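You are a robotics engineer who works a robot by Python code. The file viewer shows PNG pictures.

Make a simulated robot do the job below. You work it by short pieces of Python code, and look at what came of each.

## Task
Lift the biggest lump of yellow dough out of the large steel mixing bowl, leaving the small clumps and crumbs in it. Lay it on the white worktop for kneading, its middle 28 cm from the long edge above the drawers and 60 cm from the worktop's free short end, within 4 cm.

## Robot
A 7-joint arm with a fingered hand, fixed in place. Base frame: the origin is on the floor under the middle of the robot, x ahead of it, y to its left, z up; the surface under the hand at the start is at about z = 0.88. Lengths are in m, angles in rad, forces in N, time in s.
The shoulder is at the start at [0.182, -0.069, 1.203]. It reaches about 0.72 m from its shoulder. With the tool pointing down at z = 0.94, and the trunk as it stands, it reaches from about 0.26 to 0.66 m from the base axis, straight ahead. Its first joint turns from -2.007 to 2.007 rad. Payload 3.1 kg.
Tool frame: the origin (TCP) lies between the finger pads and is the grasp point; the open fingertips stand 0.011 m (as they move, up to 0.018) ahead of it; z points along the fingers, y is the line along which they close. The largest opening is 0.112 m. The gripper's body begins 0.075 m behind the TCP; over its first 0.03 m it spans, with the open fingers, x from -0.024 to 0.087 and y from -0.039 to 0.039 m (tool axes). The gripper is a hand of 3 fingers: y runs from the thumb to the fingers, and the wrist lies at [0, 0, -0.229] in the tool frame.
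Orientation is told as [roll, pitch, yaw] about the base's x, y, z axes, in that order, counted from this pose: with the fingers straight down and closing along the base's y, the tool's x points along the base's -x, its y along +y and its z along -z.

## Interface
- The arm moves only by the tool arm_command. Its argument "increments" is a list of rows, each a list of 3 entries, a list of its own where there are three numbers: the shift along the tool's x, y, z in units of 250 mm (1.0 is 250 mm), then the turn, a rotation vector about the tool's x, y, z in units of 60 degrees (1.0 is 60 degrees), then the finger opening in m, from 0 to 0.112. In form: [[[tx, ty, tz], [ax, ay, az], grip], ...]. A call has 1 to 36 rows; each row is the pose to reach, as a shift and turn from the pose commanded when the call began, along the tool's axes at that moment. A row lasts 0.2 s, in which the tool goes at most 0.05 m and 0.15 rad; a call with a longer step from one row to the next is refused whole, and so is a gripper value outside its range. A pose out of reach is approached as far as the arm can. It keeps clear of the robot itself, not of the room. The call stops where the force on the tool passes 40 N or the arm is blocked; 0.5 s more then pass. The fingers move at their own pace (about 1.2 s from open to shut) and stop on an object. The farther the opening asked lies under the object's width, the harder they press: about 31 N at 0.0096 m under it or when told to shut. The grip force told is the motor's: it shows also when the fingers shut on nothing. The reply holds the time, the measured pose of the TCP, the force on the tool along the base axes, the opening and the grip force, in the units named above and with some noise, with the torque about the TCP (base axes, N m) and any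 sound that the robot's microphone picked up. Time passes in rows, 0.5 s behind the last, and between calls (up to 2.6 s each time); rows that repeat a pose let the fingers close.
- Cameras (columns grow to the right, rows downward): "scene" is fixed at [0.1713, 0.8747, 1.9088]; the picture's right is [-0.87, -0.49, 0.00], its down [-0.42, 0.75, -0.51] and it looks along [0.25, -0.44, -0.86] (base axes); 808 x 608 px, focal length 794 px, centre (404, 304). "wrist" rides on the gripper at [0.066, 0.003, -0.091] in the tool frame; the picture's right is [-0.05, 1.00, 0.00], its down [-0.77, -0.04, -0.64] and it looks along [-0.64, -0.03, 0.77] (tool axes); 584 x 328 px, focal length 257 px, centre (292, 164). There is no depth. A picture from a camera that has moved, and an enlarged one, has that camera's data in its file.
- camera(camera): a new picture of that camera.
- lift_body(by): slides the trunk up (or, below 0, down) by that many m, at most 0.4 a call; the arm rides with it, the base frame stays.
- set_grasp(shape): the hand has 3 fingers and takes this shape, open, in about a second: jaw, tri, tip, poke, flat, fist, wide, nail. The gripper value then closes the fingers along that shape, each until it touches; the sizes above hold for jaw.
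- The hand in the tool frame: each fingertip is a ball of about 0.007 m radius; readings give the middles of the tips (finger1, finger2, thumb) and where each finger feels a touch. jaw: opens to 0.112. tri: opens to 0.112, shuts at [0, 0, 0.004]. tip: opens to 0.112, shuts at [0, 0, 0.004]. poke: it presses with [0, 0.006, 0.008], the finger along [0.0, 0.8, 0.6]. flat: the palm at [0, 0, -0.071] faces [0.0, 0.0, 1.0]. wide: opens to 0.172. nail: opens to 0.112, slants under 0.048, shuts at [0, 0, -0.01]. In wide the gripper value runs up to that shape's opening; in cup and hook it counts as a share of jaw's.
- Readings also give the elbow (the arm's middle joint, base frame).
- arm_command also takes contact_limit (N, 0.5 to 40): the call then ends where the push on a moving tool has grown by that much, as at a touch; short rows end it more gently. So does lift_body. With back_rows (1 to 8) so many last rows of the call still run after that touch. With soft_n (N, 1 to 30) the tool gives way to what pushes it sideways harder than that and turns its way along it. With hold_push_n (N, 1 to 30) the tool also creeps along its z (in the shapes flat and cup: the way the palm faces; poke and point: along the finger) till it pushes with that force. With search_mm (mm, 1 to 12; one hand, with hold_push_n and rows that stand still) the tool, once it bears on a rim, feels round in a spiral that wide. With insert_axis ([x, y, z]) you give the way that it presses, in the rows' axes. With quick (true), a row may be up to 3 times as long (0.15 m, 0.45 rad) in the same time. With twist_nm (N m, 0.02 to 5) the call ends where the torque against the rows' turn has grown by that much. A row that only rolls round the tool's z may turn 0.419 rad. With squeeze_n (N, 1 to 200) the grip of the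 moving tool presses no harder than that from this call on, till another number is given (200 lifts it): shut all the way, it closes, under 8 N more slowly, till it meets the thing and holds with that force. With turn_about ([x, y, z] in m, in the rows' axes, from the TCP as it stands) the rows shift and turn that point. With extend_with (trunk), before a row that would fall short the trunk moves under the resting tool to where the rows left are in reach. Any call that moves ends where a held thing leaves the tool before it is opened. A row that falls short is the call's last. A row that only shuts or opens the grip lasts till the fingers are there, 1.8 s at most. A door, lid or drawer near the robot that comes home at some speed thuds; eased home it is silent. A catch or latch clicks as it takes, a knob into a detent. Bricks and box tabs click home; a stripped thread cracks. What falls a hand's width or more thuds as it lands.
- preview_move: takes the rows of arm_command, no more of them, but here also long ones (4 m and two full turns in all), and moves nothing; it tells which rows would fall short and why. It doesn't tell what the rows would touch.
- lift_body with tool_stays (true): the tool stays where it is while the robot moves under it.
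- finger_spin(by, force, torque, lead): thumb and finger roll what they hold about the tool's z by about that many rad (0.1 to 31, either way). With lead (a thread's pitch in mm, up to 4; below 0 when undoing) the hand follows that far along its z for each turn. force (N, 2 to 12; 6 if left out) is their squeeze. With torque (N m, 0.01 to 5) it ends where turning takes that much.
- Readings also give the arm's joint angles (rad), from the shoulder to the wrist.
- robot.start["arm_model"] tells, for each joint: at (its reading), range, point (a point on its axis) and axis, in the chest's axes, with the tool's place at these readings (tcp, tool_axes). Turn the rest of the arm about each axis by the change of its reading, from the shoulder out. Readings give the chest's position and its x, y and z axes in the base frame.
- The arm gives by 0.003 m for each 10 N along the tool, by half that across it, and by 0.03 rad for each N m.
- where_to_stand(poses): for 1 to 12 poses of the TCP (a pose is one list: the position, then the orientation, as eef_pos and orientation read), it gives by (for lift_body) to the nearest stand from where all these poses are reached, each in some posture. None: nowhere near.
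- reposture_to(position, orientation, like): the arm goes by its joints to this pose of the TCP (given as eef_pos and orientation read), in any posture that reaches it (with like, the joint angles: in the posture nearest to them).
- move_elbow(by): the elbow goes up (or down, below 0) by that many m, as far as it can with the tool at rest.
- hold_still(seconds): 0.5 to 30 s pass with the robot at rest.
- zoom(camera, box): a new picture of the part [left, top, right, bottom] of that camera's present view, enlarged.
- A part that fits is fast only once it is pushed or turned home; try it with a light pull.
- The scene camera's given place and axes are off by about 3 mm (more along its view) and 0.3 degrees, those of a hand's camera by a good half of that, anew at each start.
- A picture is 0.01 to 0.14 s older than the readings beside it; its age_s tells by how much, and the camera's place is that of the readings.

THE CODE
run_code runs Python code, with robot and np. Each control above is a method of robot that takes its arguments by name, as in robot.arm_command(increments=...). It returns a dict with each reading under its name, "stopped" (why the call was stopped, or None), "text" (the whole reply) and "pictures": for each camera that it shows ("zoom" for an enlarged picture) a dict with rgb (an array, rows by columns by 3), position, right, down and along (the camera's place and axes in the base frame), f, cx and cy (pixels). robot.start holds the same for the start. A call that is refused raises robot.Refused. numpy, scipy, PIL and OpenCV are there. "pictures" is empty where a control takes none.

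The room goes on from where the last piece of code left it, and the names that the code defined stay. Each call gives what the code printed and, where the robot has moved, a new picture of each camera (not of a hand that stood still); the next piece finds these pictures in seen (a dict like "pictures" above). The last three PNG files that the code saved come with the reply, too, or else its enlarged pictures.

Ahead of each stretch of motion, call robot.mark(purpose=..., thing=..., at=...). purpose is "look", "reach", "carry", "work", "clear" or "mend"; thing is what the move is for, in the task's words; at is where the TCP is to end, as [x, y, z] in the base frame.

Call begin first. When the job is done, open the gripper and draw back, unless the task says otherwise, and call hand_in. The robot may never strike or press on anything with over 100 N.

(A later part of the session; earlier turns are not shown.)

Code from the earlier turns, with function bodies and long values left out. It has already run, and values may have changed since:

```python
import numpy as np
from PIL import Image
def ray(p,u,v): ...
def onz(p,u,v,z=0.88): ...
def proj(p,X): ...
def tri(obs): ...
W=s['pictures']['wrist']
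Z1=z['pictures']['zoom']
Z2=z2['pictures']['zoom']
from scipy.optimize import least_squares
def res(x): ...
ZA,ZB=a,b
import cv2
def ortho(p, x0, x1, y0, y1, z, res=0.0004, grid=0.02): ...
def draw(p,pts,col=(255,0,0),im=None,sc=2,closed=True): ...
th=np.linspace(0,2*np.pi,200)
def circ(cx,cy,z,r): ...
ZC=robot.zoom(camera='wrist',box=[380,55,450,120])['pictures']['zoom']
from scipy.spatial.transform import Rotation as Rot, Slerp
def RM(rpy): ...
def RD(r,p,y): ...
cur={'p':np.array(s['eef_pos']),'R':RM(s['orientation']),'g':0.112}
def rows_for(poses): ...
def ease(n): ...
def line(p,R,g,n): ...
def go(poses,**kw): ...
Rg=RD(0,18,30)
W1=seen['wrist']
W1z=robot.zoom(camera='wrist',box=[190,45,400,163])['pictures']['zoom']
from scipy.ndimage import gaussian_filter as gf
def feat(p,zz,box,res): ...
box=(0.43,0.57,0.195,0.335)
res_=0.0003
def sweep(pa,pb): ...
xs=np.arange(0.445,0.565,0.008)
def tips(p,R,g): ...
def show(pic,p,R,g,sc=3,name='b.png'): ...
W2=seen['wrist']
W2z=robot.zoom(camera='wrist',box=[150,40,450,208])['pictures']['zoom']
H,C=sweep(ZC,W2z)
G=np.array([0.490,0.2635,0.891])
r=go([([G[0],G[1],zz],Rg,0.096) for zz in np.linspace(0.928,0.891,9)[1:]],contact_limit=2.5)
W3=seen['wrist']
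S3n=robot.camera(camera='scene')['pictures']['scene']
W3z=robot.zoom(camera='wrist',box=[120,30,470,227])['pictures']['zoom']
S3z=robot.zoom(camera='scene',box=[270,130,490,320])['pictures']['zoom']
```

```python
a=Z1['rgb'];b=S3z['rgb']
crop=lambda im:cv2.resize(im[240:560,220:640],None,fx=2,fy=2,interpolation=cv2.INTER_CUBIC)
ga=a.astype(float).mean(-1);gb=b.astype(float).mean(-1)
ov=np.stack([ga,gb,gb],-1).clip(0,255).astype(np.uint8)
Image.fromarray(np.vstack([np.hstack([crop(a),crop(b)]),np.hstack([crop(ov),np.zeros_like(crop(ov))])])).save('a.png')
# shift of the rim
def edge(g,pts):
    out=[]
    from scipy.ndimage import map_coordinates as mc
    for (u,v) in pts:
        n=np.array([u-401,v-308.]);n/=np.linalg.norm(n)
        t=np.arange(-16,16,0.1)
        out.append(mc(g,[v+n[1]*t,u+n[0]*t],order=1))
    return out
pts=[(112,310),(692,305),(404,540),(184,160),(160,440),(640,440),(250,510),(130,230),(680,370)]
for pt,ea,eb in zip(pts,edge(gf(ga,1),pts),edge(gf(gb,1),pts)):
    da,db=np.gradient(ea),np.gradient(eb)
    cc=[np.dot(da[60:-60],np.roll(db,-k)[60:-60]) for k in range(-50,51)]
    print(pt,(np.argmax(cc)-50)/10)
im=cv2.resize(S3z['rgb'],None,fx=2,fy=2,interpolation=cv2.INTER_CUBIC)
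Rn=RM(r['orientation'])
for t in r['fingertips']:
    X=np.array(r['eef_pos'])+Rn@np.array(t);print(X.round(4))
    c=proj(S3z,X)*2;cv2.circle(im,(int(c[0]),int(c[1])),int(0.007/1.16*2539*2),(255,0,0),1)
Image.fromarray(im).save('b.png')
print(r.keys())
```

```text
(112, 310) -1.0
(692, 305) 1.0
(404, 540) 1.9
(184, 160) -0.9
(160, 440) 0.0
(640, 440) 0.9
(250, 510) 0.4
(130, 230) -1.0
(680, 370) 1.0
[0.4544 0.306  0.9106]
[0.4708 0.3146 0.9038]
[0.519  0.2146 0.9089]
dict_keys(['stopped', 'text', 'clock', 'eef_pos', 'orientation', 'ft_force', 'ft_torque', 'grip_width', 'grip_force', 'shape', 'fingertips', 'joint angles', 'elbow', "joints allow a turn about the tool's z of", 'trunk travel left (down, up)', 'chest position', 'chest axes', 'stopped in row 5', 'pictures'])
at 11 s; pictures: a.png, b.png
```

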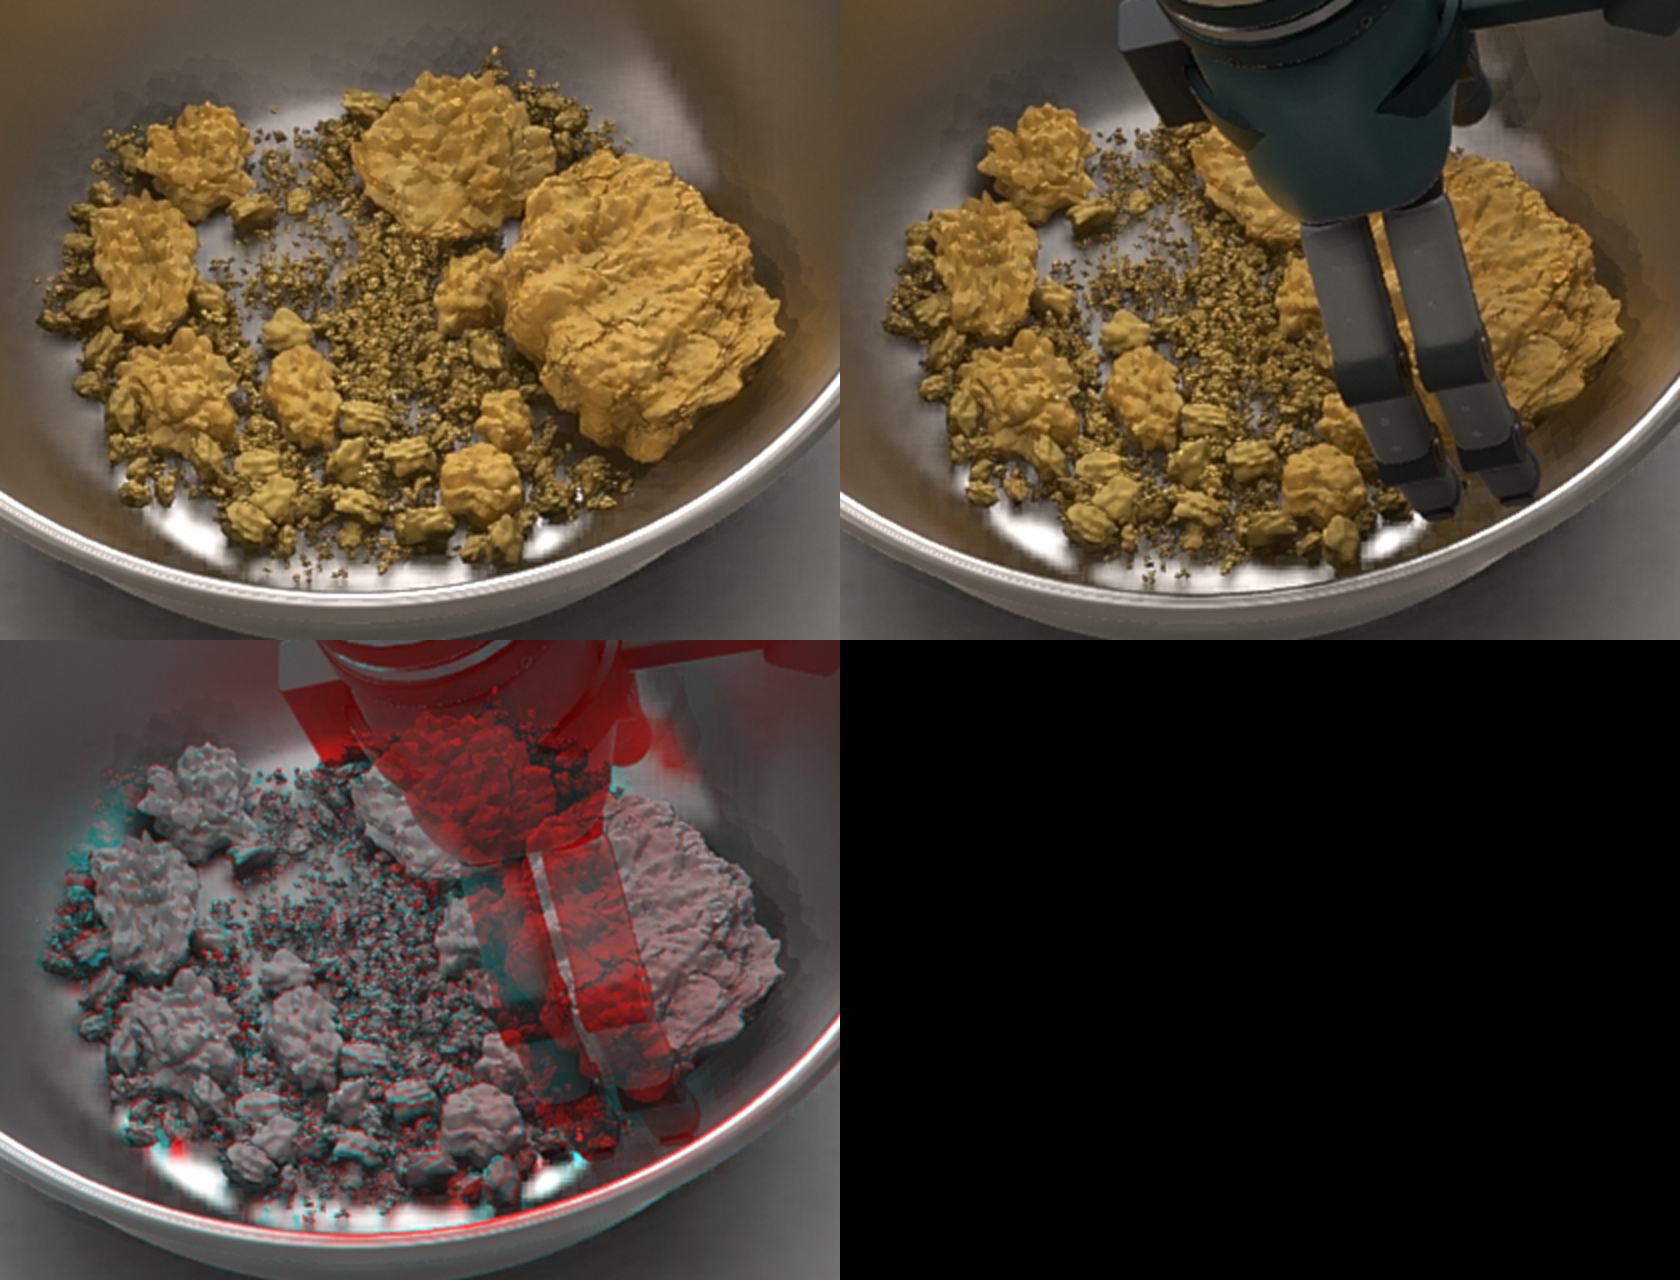

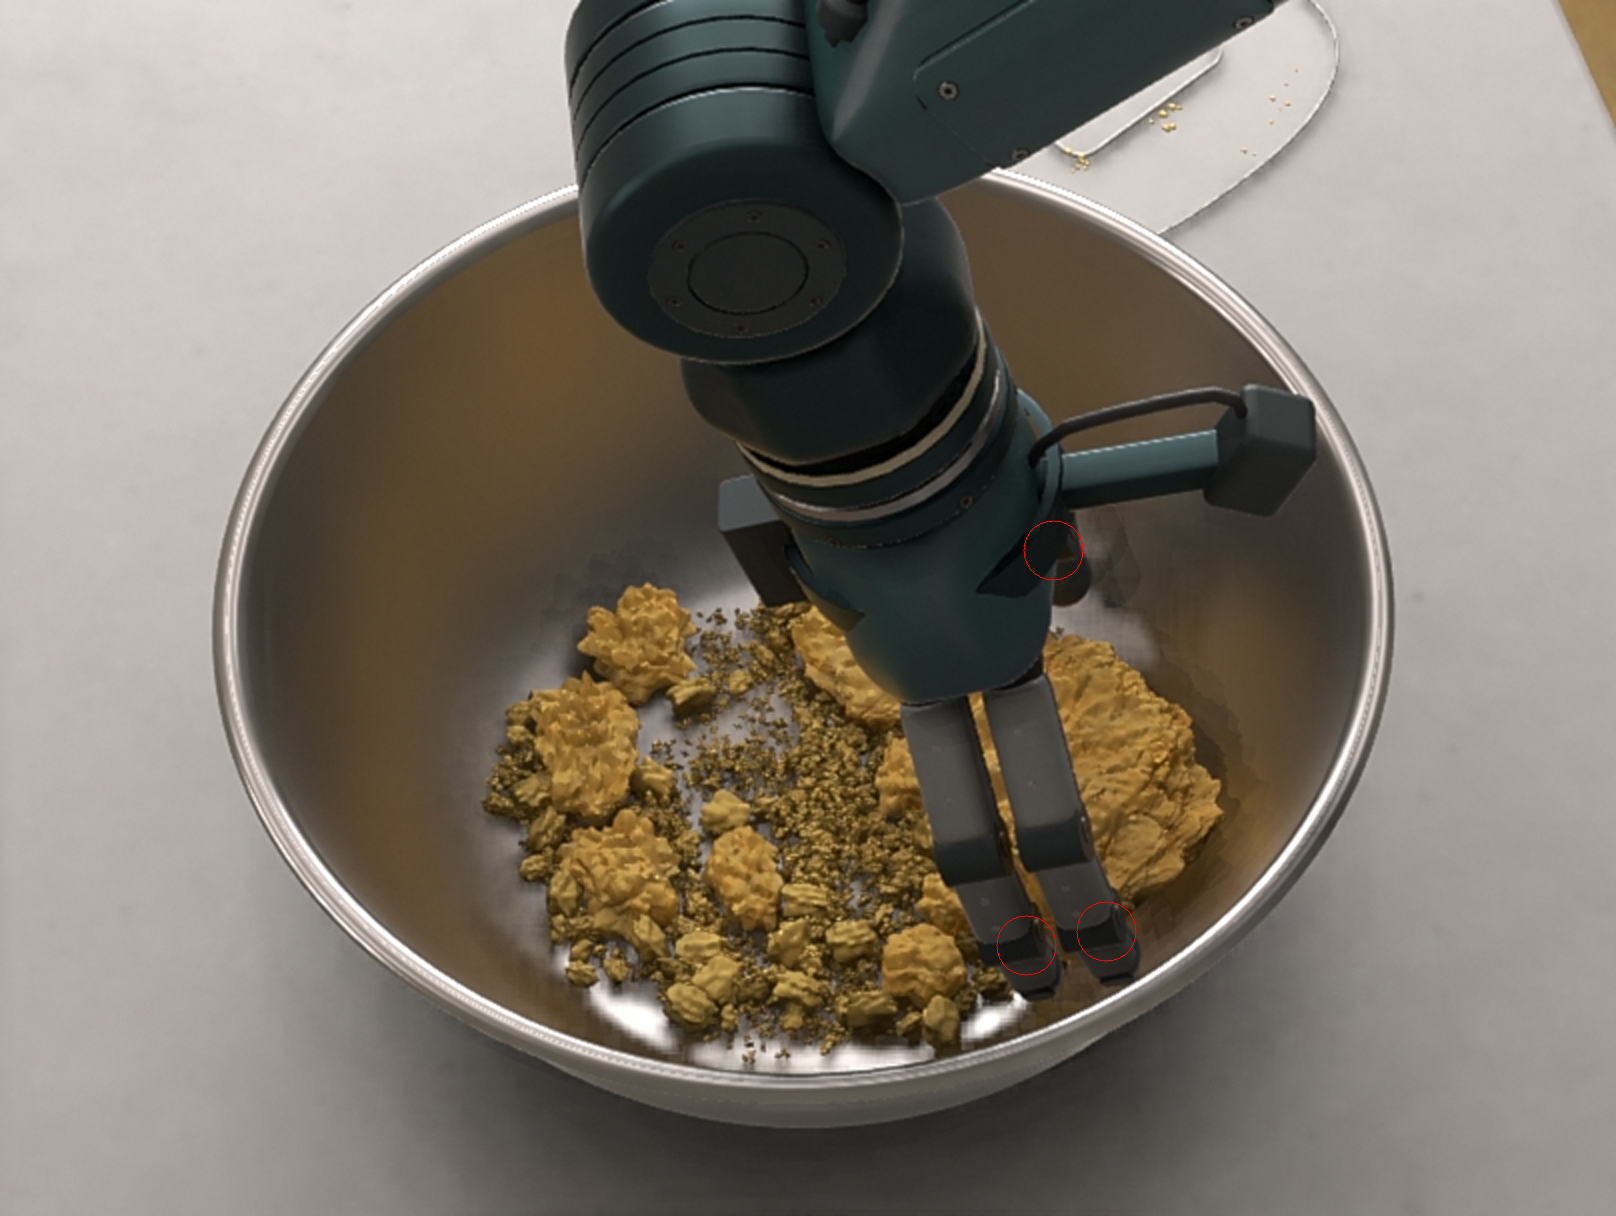

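```python
im=cv2.resize(W3z['rgb'],None,fx=3,fy=3,interpolation=cv2.INTER_CUBIC)
im=(255*(im/255.)**0.6).astype(np.uint8)
tipsW=[np.array(r['eef_pos'])+Rn@np.array(t) for t in r['fingertips']]
def ball(pic,X,rad):
    d=X-np.array(pic['position']);d/=np.linalg.norm(d);e1=np.cross(d,[0,0,1.]);e1/=np.linalg.norm(e1);e2=np.cross(d,e1)
    return X+rad*(np.outer(np.cos(th),e1)+np.outer(np.sin(th),e2))
for X in tipsW: im=draw(W3z,ball(W3z,X,0.007),im=im,sc=3)
Image.fromarray(im).save('b.png')
Sz=robot.zoom(camera='scene',box=[380,190,460,300])['pictures']['zoom']
im=cv2.resize(Sz['rgb'],None,fx=2,fy=2,interpolation=cv2.INTER_CUBIC);im=(255*(im/255.)**0.6).astype(np.uint8)
for X in tipsW: im=draw(Sz,ball(Sz,X,0.007),im=im,sc=2)
Image.fromarray(im).save('a.png')
for nm,p in(('W',W),('W1',W1),('W1z',W1z),('W2',W2),('W2z',W2z),('W3',W3),('W3z',W3z)): print(nm,p['position'],p['along'],p['right'],p['f'])
print(Sz['f'])
```

```text
W [0.3222 0.0862 1.2787] [ 0.6347 -0.0303 -0.7722] [ 4.700e-02  9.989e-01 -5.000e-04] 256.6
W1 [0.4579 0.251  1.1282] [ 0.3331  0.1563 -0.9298] [-0.4608  0.8874 -0.0159] 256.6
W1z [0.4579 0.251  1.1282] [ 0.3331  0.1563 -0.9298] [-0.4608  0.8874 -0.0159] 713.3
W2 [0.4567 0.2474 1.036 ] [ 0.3322  0.1568 -0.9301] [-0.4627  0.8864 -0.0158] 256.6
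W2z [0.4567 0.2474 1.036 ] [ 0.3322  0.1568 -0.9301] [-0.4627  0.8864 -0.0158] 499.6
W3 [0.4579 0.2492 1.0193] [ 0.3336  0.1582 -0.9294] [-0.4622  0.8866 -0.015 ] 256.6
W3z [0.4579 0.2492 1.0194] [ 0.3339  0.1579 -0.9293] [-0.4623  0.8866 -0.0155] 427.3
4386.1
at 12 s; pictures: b.png, a.png
```

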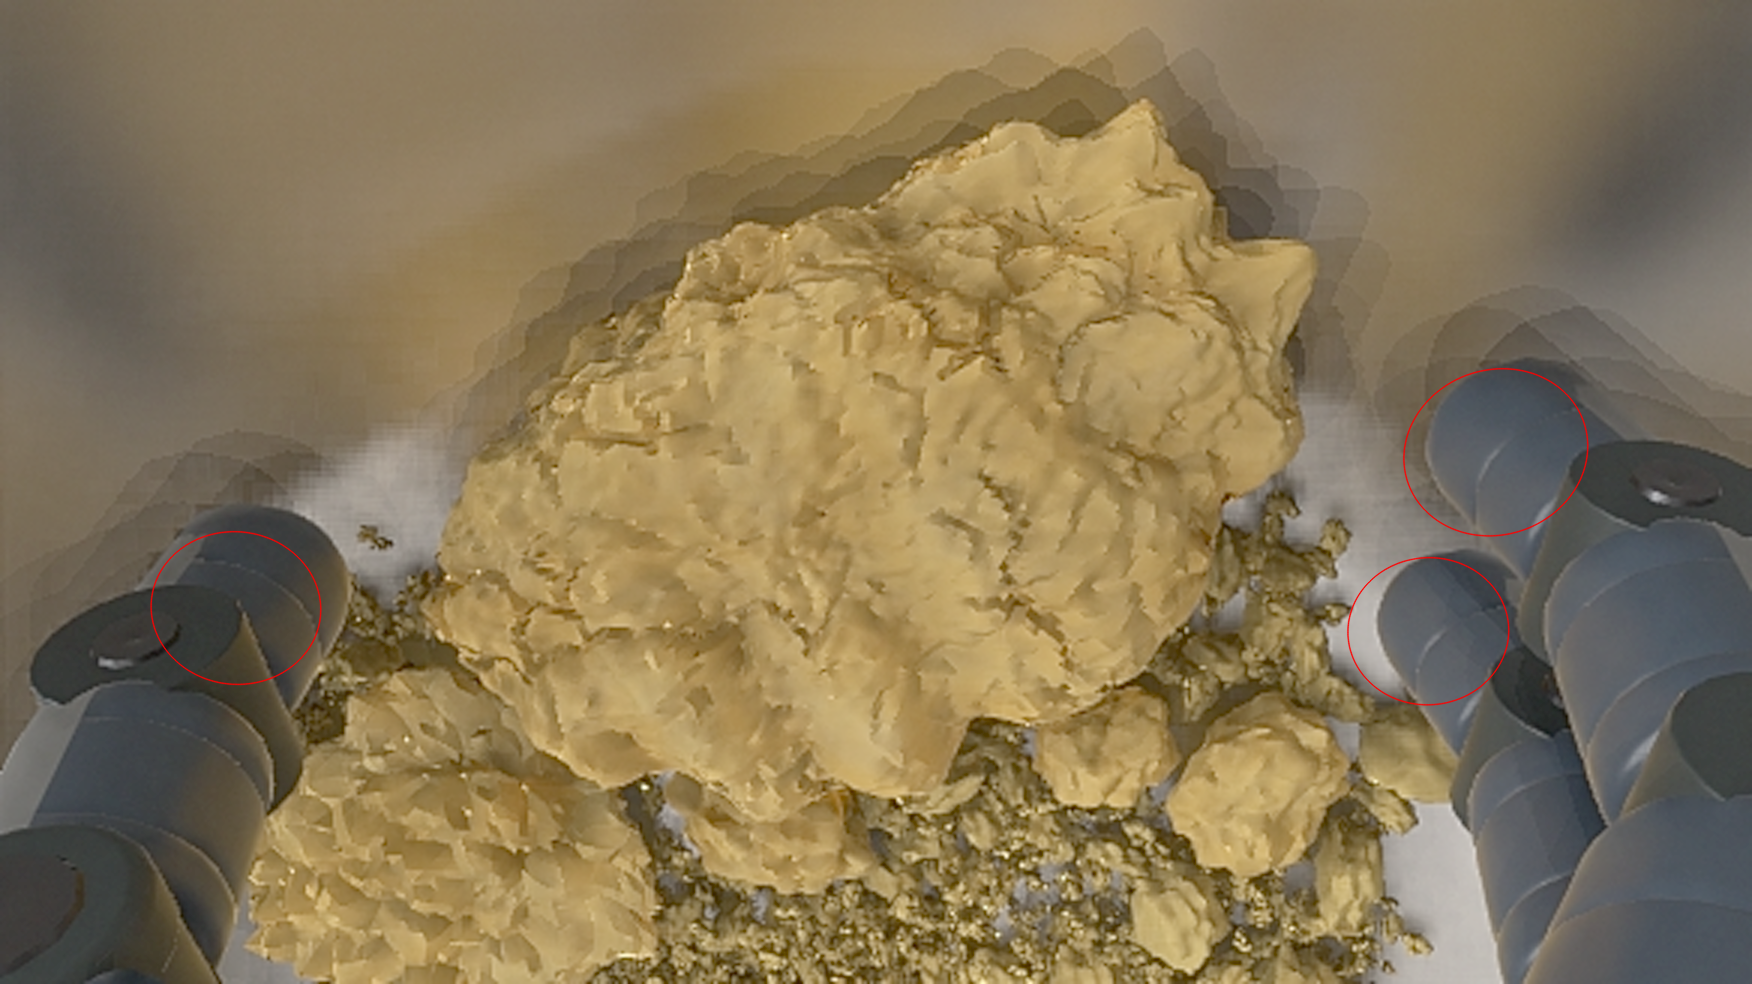

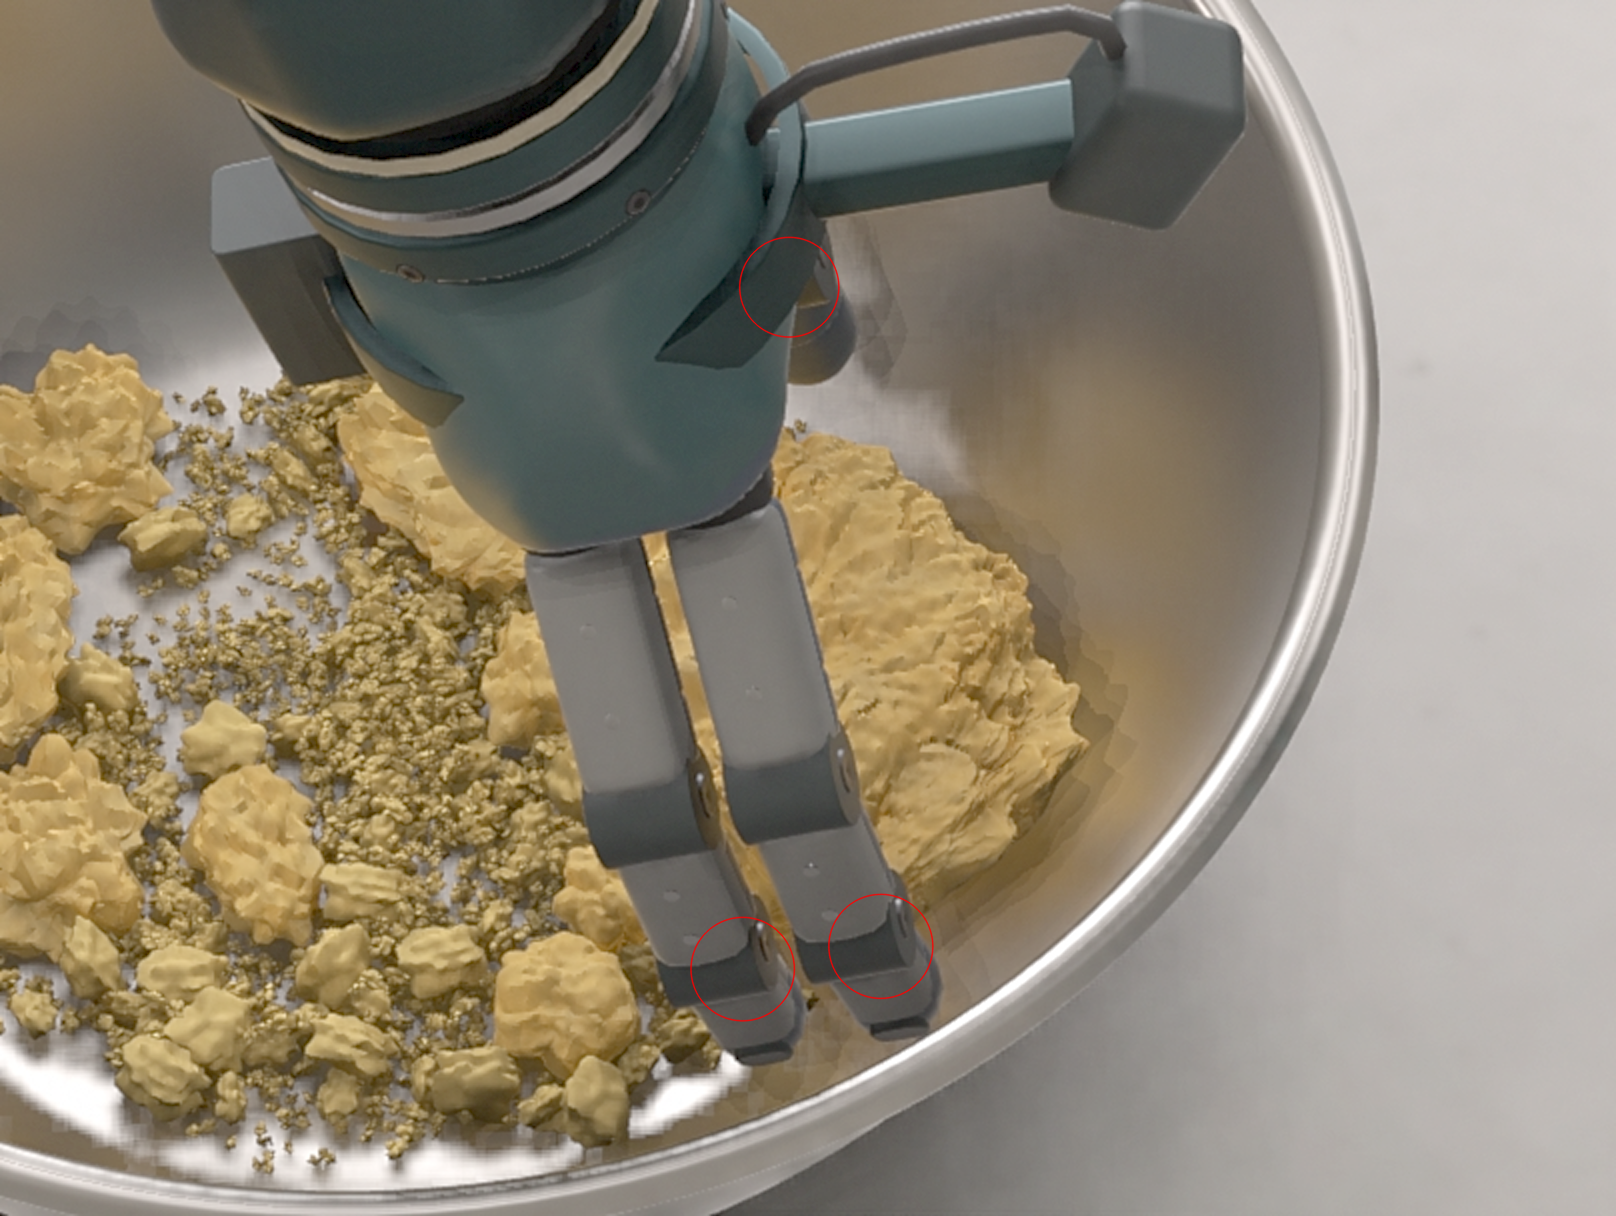

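```python
H12,C12=sweep(W1z,W2z)
pics={'W0':ZC,'W1':W1z,'W2':W2z,'S':ZA}
def patch(p,X,half,res=0.0002):
    n=int(half/res);k=np.arange(-n,n+1)*res
    XX,YY=np.meshgrid(X[0]+k,X[1]+k);P=np.stack([XX,YY,np.full_like(XX,X[2])],-1)
    uv=proj(p,P).astype(np.float32)
    g=cv2.remap(p['rgb'][...,:2].mean(-1).astype(np.float32),uv[...,0]-0.5,uv[...,1]-0.5,cv2.INTER_CUBIC)
    return (gf(g,1.5)-gf(g,9)).astype(np.float32)
tracks=[]
for x in np.arange(0.455,0.55,0.007):
    for y in np.arange(0.22,0.325,0.007):
        i=int((box[3]-y)/res_);j=int((x-box[0])/res_)
        if C12[i,j]<0.75: continue
        X=np.array([x,y,H12[i,j]]);t=patch(W1z,X,0.005)
        if t.std()<2.5: continue
        ob={'W1':proj(W1z,X)}
        for nm in('W0','W2','S'):
            m=cv2.matchTemplate(patch(pics[nm],X,0.014),t,cv2.TM_CCOEFF_NORMED)
            _,mx,_,loc=cv2.minMaxLoc(m)
            if mx>(0.75 if nm=='W2' else 0.55):
                d=(np.array(loc)-(m.shape[0]-1)/2)*0.0002
                ob[nm]=proj(pics[nm],X+[d[0],d[1],0])
        if len(ob)>=3: tracks.append((X,ob))
print(len(tracks),sum('S' in o for _,o in tracks),sum('W0' in o for _,o in tracks))
def adj(p,e):
    M=np.stack([p['right'],p['down'],p['along']],1);U,_,Vt=np.linalg.svd(M);M=U@Vt
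    M2=M@Rot.from_rotvec(e[3:6]).as_matrix()
    q=dict(p);q['position']=np.array(p['position'])+M@e[:3];q['right'],q['down'],q['along']=M2.T;return q
tipw=np.array([[1500+24,452-8],[1429+28,631-8],[236+27,608-24]])/3
tips_s=np.array([[881+12,946+42],[743+12,969+42],[789+16,287+45]])/2
def cams(x):
    c={nm:adj(adj(pics[nm],x[:6]),x[12+6*k:18+6*k]) for k,nm in enumerate(('W0','W1','W2'))};c['S']=adj(ZA,x[6:12]);return c
def resid(x):
    c=cams(x);out=[x[:3]/0.002,x[3:6]/0.0035,x[6:9]/0.0035,x[9:12]/0.0052]
    for k in range(3): out+= [x[12+6*k:15+6*k]/0.0005,x[15+6*k:18+6*k]/0.001]
    for (X,ob),Y in zip(tracks,x[30:].reshape(-1,3)):
        for nm,uv in ob.items():
            e=(proj(c[nm],Y)-uv)/c[nm]['f']*np.linalg.norm(Y-c[nm]['position'])/0.0004
            n=np.linalg.norm(e);out.append(e*np.sqrt(np.log1p(n*n))/max(n,1e-9))
    out.append(((proj(adj(W3z,x[:6]),np.array(tipsW))-tipw)/3).ravel())
    out.append(((proj(adj(Sz,x[6:12]),np.array(tipsW))-tips_s)/5).ravel())
    return np.concatenate(out)
x0=np.concatenate([np.zeros(30),np.array([X for X,_ in tracks]).ravel()])
fb=least_squares(resid,x0,x_scale=0.001,max_nfev=40)
print(fb.cost,fb.x[:6].round(4),fb.x[6:12].round(4));print(fb.x[12:30].round(4))
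CC=cams(fb.x);EW=fb.x[:6].copy();ES=fb.x[6:12].copy()
for a_,b_ in(('W1','W2'),('W1','W0'),('W1','S')):
    H,C=sweep(CC[a_],CC[b_]);print(a_,b_)
    print('     ',' '.join('%5.3f'%x for x in xs))
    for y in np.arange(0.317,0.205,-0.008):
        i=int((box[3]-y)/res_)
        print('%5.3f'%y,' '.join(('%5.3f'%H[i,int((x-box[0])/res_)] if C[i,int((x-box[0])/res_)]>0.55 else '  .  ') for x in xs))
```

```text
68 56 55
37.7918176503824 [-0.0023  0.0014  0.0008  0.0002 -0.0001 -0.0013] [ 0.0002 -0.0009 -0.0008  0.004  -0.0014  0.0027]
[-0.0001  0.0001  0.     -0.0001  0.     -0.0002  0.0001 -0.0003  0.0001
  0.0002  0.0002 -0.0001 -0.      0.0004 -0.     -0.0001 -0.0001  0.0004]
W1 W2
      0.445 0.453 0.461 0.469 0.477 0.485 0.493 0.501 0.509 0.517 0.525 0.533 0.541 0.549 0.557
0.317   .     .     .   0.883 0.884 0.885 0.890 0.891 0.888 0.887   .     .     .   0.865   .  
0.309   .     .     .   0.886 0.885 0.885 0.884 0.888 0.886 0.886 0.886   .     .     .     .  
0.301   .     .     .   0.885 0.886 0.885 0.886 0.890 0.888 0.886 0.884   .     .     .     .  
0.293   .   0.902   .     .     .     .     .     .   0.887 0.887 0.887 0.886   .     .     .  
0.285 0.909 0.910 0.908 0.906 0.907 0.907 0.904   .   0.890 0.888 0.886 0.886   .     .     .  
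0.277 0.910 0.912 0.911 0.908 0.909 0.908 0.907 0.902 0.902   .   0.890 0.888 0.887   .     .  
0.269 0.912 0.914 0.912 0.911 0.911 0.909 0.906 0.906 0.903 0.901 0.894 0.891 0.889   .     .  
0.261 0.908 0.915 0.912 0.914 0.911 0.909 0.905 0.906 0.905 0.905   .   0.889 0.888 0.889   .  
0.253 0.865 0.909 0.911 0.915 0.914 0.909 0.908 0.906 0.906 0.903   .     .   0.890 0.890   .  
0.245 0.865 0.875 0.915 0.915 0.915 0.912 0.910 0.908 0.907 0.904 0.903   .   0.892 0.892   .  
0.237 0.865 0.865 0.903 0.911 0.914 0.913 0.912 0.910 0.907 0.902   .     .   0.894 0.895 0.894
0.229 0.865 0.865 0.865 0.915 0.912 0.906 0.911 0.909 0.906   .   0.891 0.890 0.893 0.895 0.894
0.221   .   0.865 0.865 0.876 0.914 0.897 0.897 0.900 0.893 0.890 0.890 0.891 0.892 0.895 0.894
0.213   .   0.865 0.865 0.865 0.910 0.890 0.880 0.919 0.893 0.893   .   0.892 0.892 0.892   .  
0.205   .     .   0.865 0.865 0.870   .     .     .   0.879 0.868   .     .     .     .     .  
W1 W0
      0.445 0.453 0.461 0.469 0.477 0.485 0.493 0.501 0.509 0.517 0.525 0.533 0.541 0.549 0.557
0.317   .     .     .     .   0.885 0.885 0.891 0.891 0.889 0.888   .     .     .     .     .  
0.309   .     .     .     .     .   0.885   .   0.889 0.887 0.886   .     .     .     .     .  
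0.301   .     .     .     .     .     .     .   0.890   .   0.886   .     .     .     .     .  
0.293   .     .     .     .     .     .     .     .   0.888 0.887 0.888 0.886   .     .     .  
0.285 0.884 0.911 0.908 0.907 0.908 0.908 0.880   .     .   0.889 0.887 0.887 0.887   .     .  
0.277 0.882 0.914 0.913 0.908 0.910 0.909 0.908 0.902 0.903   .     .   0.888 0.888   .     .  
0.269 0.886   .   0.913 0.911 0.911 0.910 0.905 0.907 0.904   .     .   0.891 0.888 0.887   .  
0.261   .     .   0.914 0.915 0.912 0.910 0.906 0.906 0.905 0.906   .     .   0.888   .     .  
0.253 0.917   .     .     .   0.915 0.910 0.908 0.906 0.907   .     .     .   0.890   .     .  
0.245 0.917   .     .     .   0.915 0.913   .   0.908 0.907 0.905 0.903   .   0.892   .     .  
0.237 0.917 0.917   .   0.887   .   0.914 0.913 0.910   .     .   0.898   .   0.894   .     .  
0.229   .   0.918 0.919   .     .     .   0.911   .   0.907   .     .   0.889 0.893   .     .  
0.221   .   0.920 0.921   .   0.922   .     .     .     .     .   0.890 0.890 0.892   .     .  
0.213   .     .   0.924   .     .   0.919 0.917   .     .     .     .   0.891 0.892   .     .  
0.205   .     .   0.928   .     .     .   0.917 0.917 0.877   .     .     .     .     .     .  
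W1 S
      0.445 0.453 0.461 0.469 0.477 0.485 0.493 0.501 0.509 0.517 0.525 0.533 0.541 0.549 0.557
0.317   .     .     .     .     .     .   0.891 0.892 0.889   .     .     .     .     .     .  
0.309   .     .     .     .     .   0.887   .   0.889 0.888 0.887   .     .     .     .     .  
0.301   .   0.884   .     .     .     .   0.889   .     .   0.886   .     .     .     .     .  
0.293   .     .     .     .     .     .     .     .   0.888 0.887   .   0.886   .     .     .  
0.285   .     .     .   0.907 0.909 0.909   .     .     .     .   0.887 0.886 0.887   .     .  
0.277 0.914 0.914 0.914 0.909 0.911 0.910 0.908 0.904 0.893 0.893   .   0.889 0.887   .     .  
0.269 0.917 0.917 0.914 0.911 0.912 0.910   .   0.907 0.904   .     .   0.891 0.886   .     .  
0.261 0.918 0.917 0.914 0.914 0.912   .   0.906 0.906 0.905   .     .     .     .     .     .  
0.253   .   0.916 0.913 0.916 0.915   .   0.908 0.905 0.907   .     .     .   0.890 0.891   .  
0.245   .     .   0.912 0.915 0.915 0.914 0.911 0.907 0.907 0.905 0.903 0.880 0.891 0.892 0.892
0.237   .     .     .   0.913 0.913 0.914 0.912 0.910   .     .     .     .   0.893 0.895 0.894
0.229   .     .     .     .     .     .   0.911 0.910 0.907   .     .   0.890 0.893 0.895 0.894
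0.221   .     .     .     .     .     .   0.906   .     .     .   0.889 0.891 0.892 0.895 0.894
0.213   .     .     .     .     .     .     .   0.929   .     .     .   0.891 0.892   .   0.893
0.205   .     .     .     .     .     .     .   0.906 0.917   .     .     .     .   0.892 0.914
at 12 s; pictures: none, as the robot has not moved
```

```python
Z1c=adj(Z1,ES);Z2c=adj(Z2,EW);W1c=adj(W1,EW);W3c=adj(W3z,EW)
rs=[(107,312),(404,72),(696,305),(182,156),(620,146),(160,445),(640,446),(290,92),(520,91)]
rw=[(179,225),(410,21),(480,35),(537,110),(505,190),(250,300),(198,272)]
rw1=[(91,160),(106,85),(150,28),(500,160),(480,80),(440,25),(104,235)]
def res(x):
    o=[]
    for p,pts in((Z1c,rs),(Z2c,rw),(W1c,rw1)):
        for uv in pts:
            P=onz(p,*uv,x[2]); o.append(np.hypot(P[0]-x[0],P[1]-x[1])-x[3])
    return o
f=least_squares(res,[0.54,0.29,0.98,0.13]);print(f.x,np.round(f.fun,4));BC=f.x[:2]
print([np.hypot(*(t[:2]-BC)).round(4) for t in tipsW])
im=ortho(W3c,0.43,0.57,0.195,0.335,0.90,res=0.00015,grid=0.01)
def oc(im,X,rad,col): cv2.circle(im,(int((X[0]-0.43)/0.00015),int((0.335-X[1])/0.00015)),int(rad/0.00015),col,1,cv2.LINE_AA)
for t in tipsW: oc(im,t,0.007,(255,0,0))
G=np.array([0.4935,0.2625,0.90])
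for t in tips(G,Rg,0.087): oc(im,t,0.007,(0,255,0));print(t.round(4),np.hypot(*(t[:2]-BC)).round(4))
for rr in(0.07,0.08,0.09,0.1): oc(im,BC,rr,(80,80,255))
Image.fromarray(im).save('o.png')
```

```text
[0.54402453 0.29043083 0.9761692  0.13407896] [ 0.0001 -0.0016 -0.0007 -0.0014 -0.0009 -0.0008 -0.0001 -0.0017 -0.002
 -0.0001  0.001  -0.0007  0.0015 -0.002   0.0018  0.0026 -0.0006 -0.0001
 -0.0007  0.0007  0.0002  0.0012  0.0041]
[np.float64(0.091), np.float64(0.0771), np.float64(0.0798)]
[0.4589 0.3009 0.8993] 0.0857
[0.4754 0.3104 0.8931] 0.0714
[0.5184 0.2174 0.8971] 0.0773
at 12 s; pictures: o.png
```

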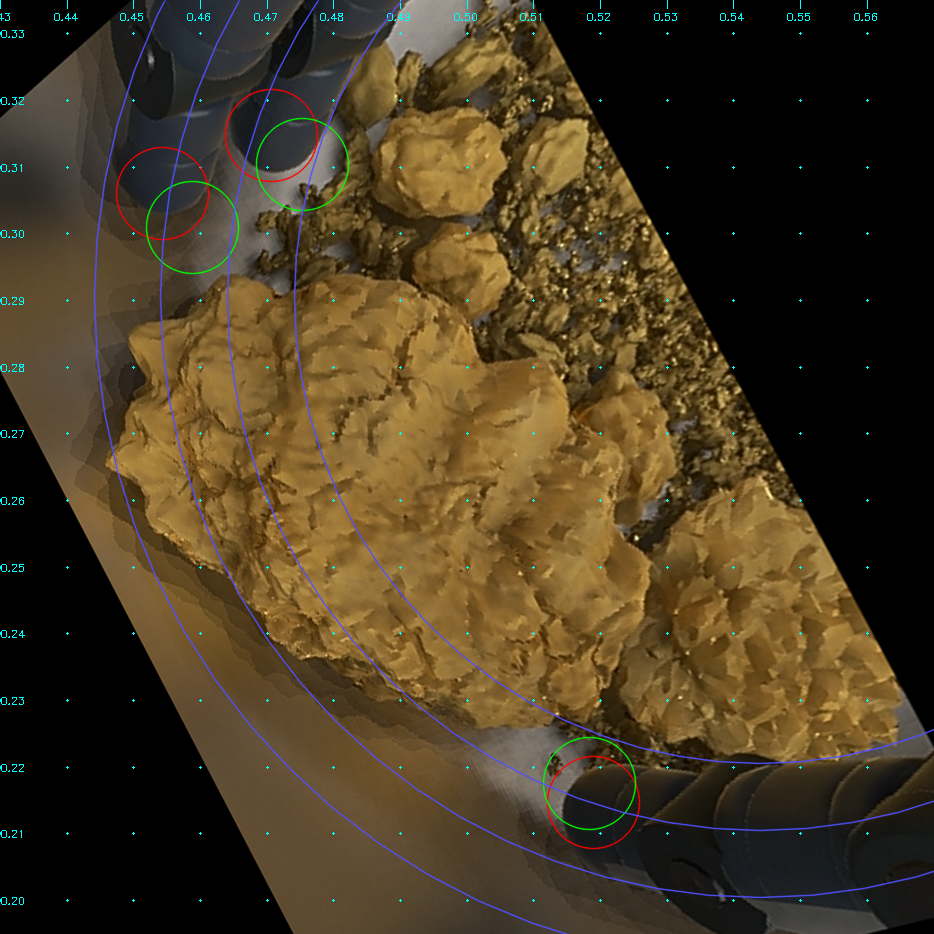

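```python
im=ortho(W3c,0.43,0.57,0.195,0.335,0.90,res=0.00015,grid=0.01)
Rg2=RD(0,16,22.5);G=np.array([0.4935,0.262,0.9015])
for t in tips(G,Rg2,0.086): oc(im,t,0.007,(0,255,0));print(t.round(4),np.hypot(*(t[:2]-BC)).round(4))
for t in tips(G,Rg2,0.074): oc(im,t,0.007,(255,0,255))
for rr in(0.07,0.08,0.09,0.1): oc(im,BC,rr,(80,80,255))
Image.fromarray(im).save('o.png')
```

```text
[0.4645 0.3041 0.9004] 0.0807
[0.4822 0.3115 0.8949] 0.0653
[0.5123 0.2146 0.8986] 0.0822
at 12 s; pictures: o.png
```

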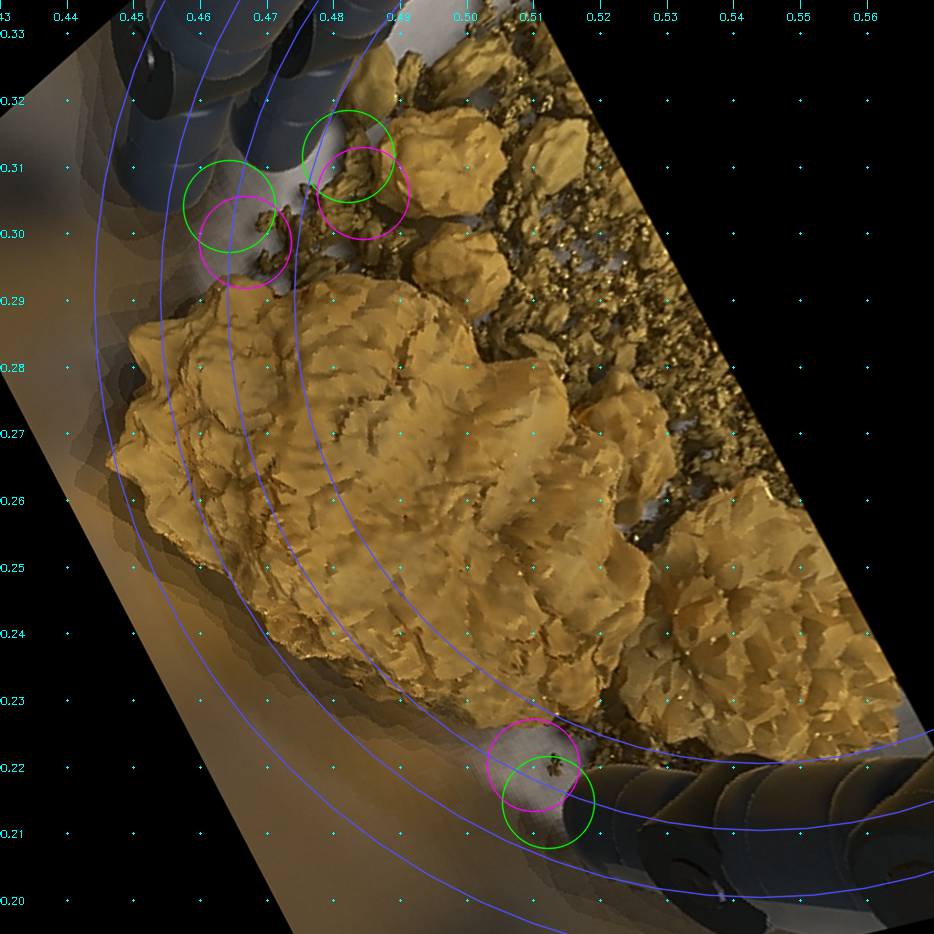

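```python
cur['p']=np.array([0.490,0.2635,0.9117]);cur['R']=Rg
Rg2=RD(0,15,22.5);G=np.array([0.4933,0.2625,0.9018])
sl=Slerp([0,1],Rot.from_matrix([Rg,Rg2]))
P=[]
for e,zz in zip([0.35,0.7,0.92,1,1,1],[0.9115,0.9105,0.9085,0.906,0.9038,0.9018]):
    p=cur['p']+(G-cur['p'])*e;p[2]=zz;P.append((p,sl(e).as_matrix(),0.086))
robot.mark(purpose='reach',thing='biggest lump of yellow dough',at=G.tolist())
r=go(P,contact_limit=2.5)
```

```text
clock: 13.6
eef_pos: [0.4925, 0.2613, 0.9078]
orientation: [-0.003, 0.267, 0.397]
ft_force: [-0.2, 0.2, 0.7]
ft_torque: [0.0, -0.03, 0.02]
grip_width: 0.0837
grip_force: 0.0
shape: jaw
fingertips: [[0.0111, 0.049, 0.0035], [-0.0105, 0.0498, 0.0039], [-0.0002, -0.0504, 0.0027]]
touch: [-, -, [0.005, -0.0558, 0.0106]]
joint angles: [-0.147, -0.499, 1.337, 0.904, 0.068, 1.157, -1.356]
elbow: [0.3888, 0.1663, 1.2436]
joints allow a turn about the tool's z of: [4.538, -1.571]
trunk travel left (down, up): [-0.8, 0.19]
chest position: [0.0023, 0.0026, 1.2222]
chest axes: [[1.0, 0.0, -0.002], [0.0, 1.0, -0.0024], [0.002, 0.0024, 1.0]]
stopped in row 6: the force on the tool changed by as much as was asked; the commanded pose now lies on the row's line, as far along as the tool got
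at 14 s; pictures: scene, wrist
```

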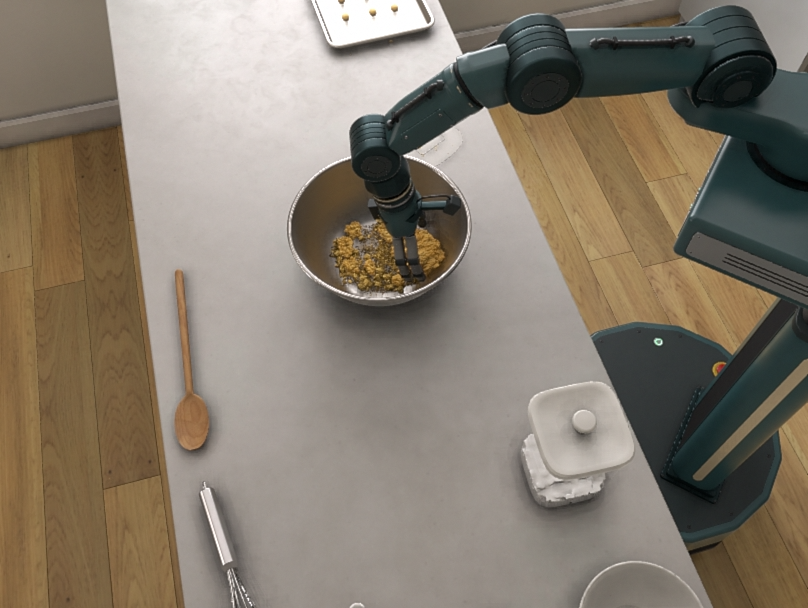

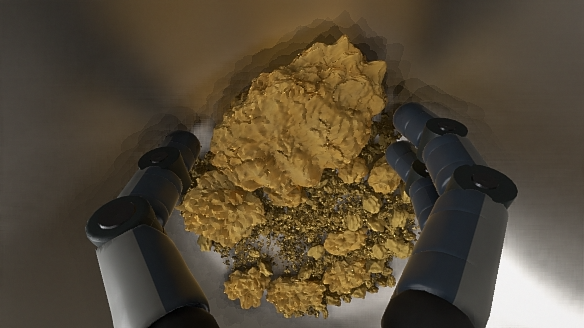

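```python
W4z=robot.zoom(camera='wrist',box=[130,20,460,205])['pictures']['zoom'];W4c=adj(W4z,EW)
Image.fromarray((255*(W4z['rgb']/255.)**0.7).astype(np.uint8)).resize((1752,984),Image.LANCZOS).save('b.png')
Rn=RM(r['orientation']);pn=np.array(r['eef_pos'])
tipsW=[pn+Rn@np.array(t) for t in r['fingertips']]
X=pn+Rn@np.array([0.005,-0.0558,0.0106]);print('touch',X,np.hypot(*(X[:2]-BC)))
im=ortho(W4c,0.43,0.57,0.195,0.335,0.902,res=0.00015,grid=0.01)
for t in tipsW: oc(im,t,0.007,(255,0,0));print(t.round(4),np.hypot(*(t[:2]-BC)).round(4))
oc(im,X,0.001,(255,255,0))
for rr in(0.07,0.08,0.09,0.1): oc(im,BC,rr,(80,80,255))
Image.fromarray(im).save('o.png')
S4z=robot.zoom(camera='scene',box=[270,130,490,320])['pictures']['zoom']
Image.fromarray(np.hstack([S3z['rgb'],S4z['rgb']])).save('a.png')
```

```text
touch [0.50710128 0.20688171 0.8990563 ] 0.09134430249489456
[0.4628 0.302  0.9072] 0.082
[0.4816 0.3107 0.9011] 0.0656
[0.5115 0.2146 0.9053] 0.0825
at 14 s; pictures: b.png, o.png, a.png
```

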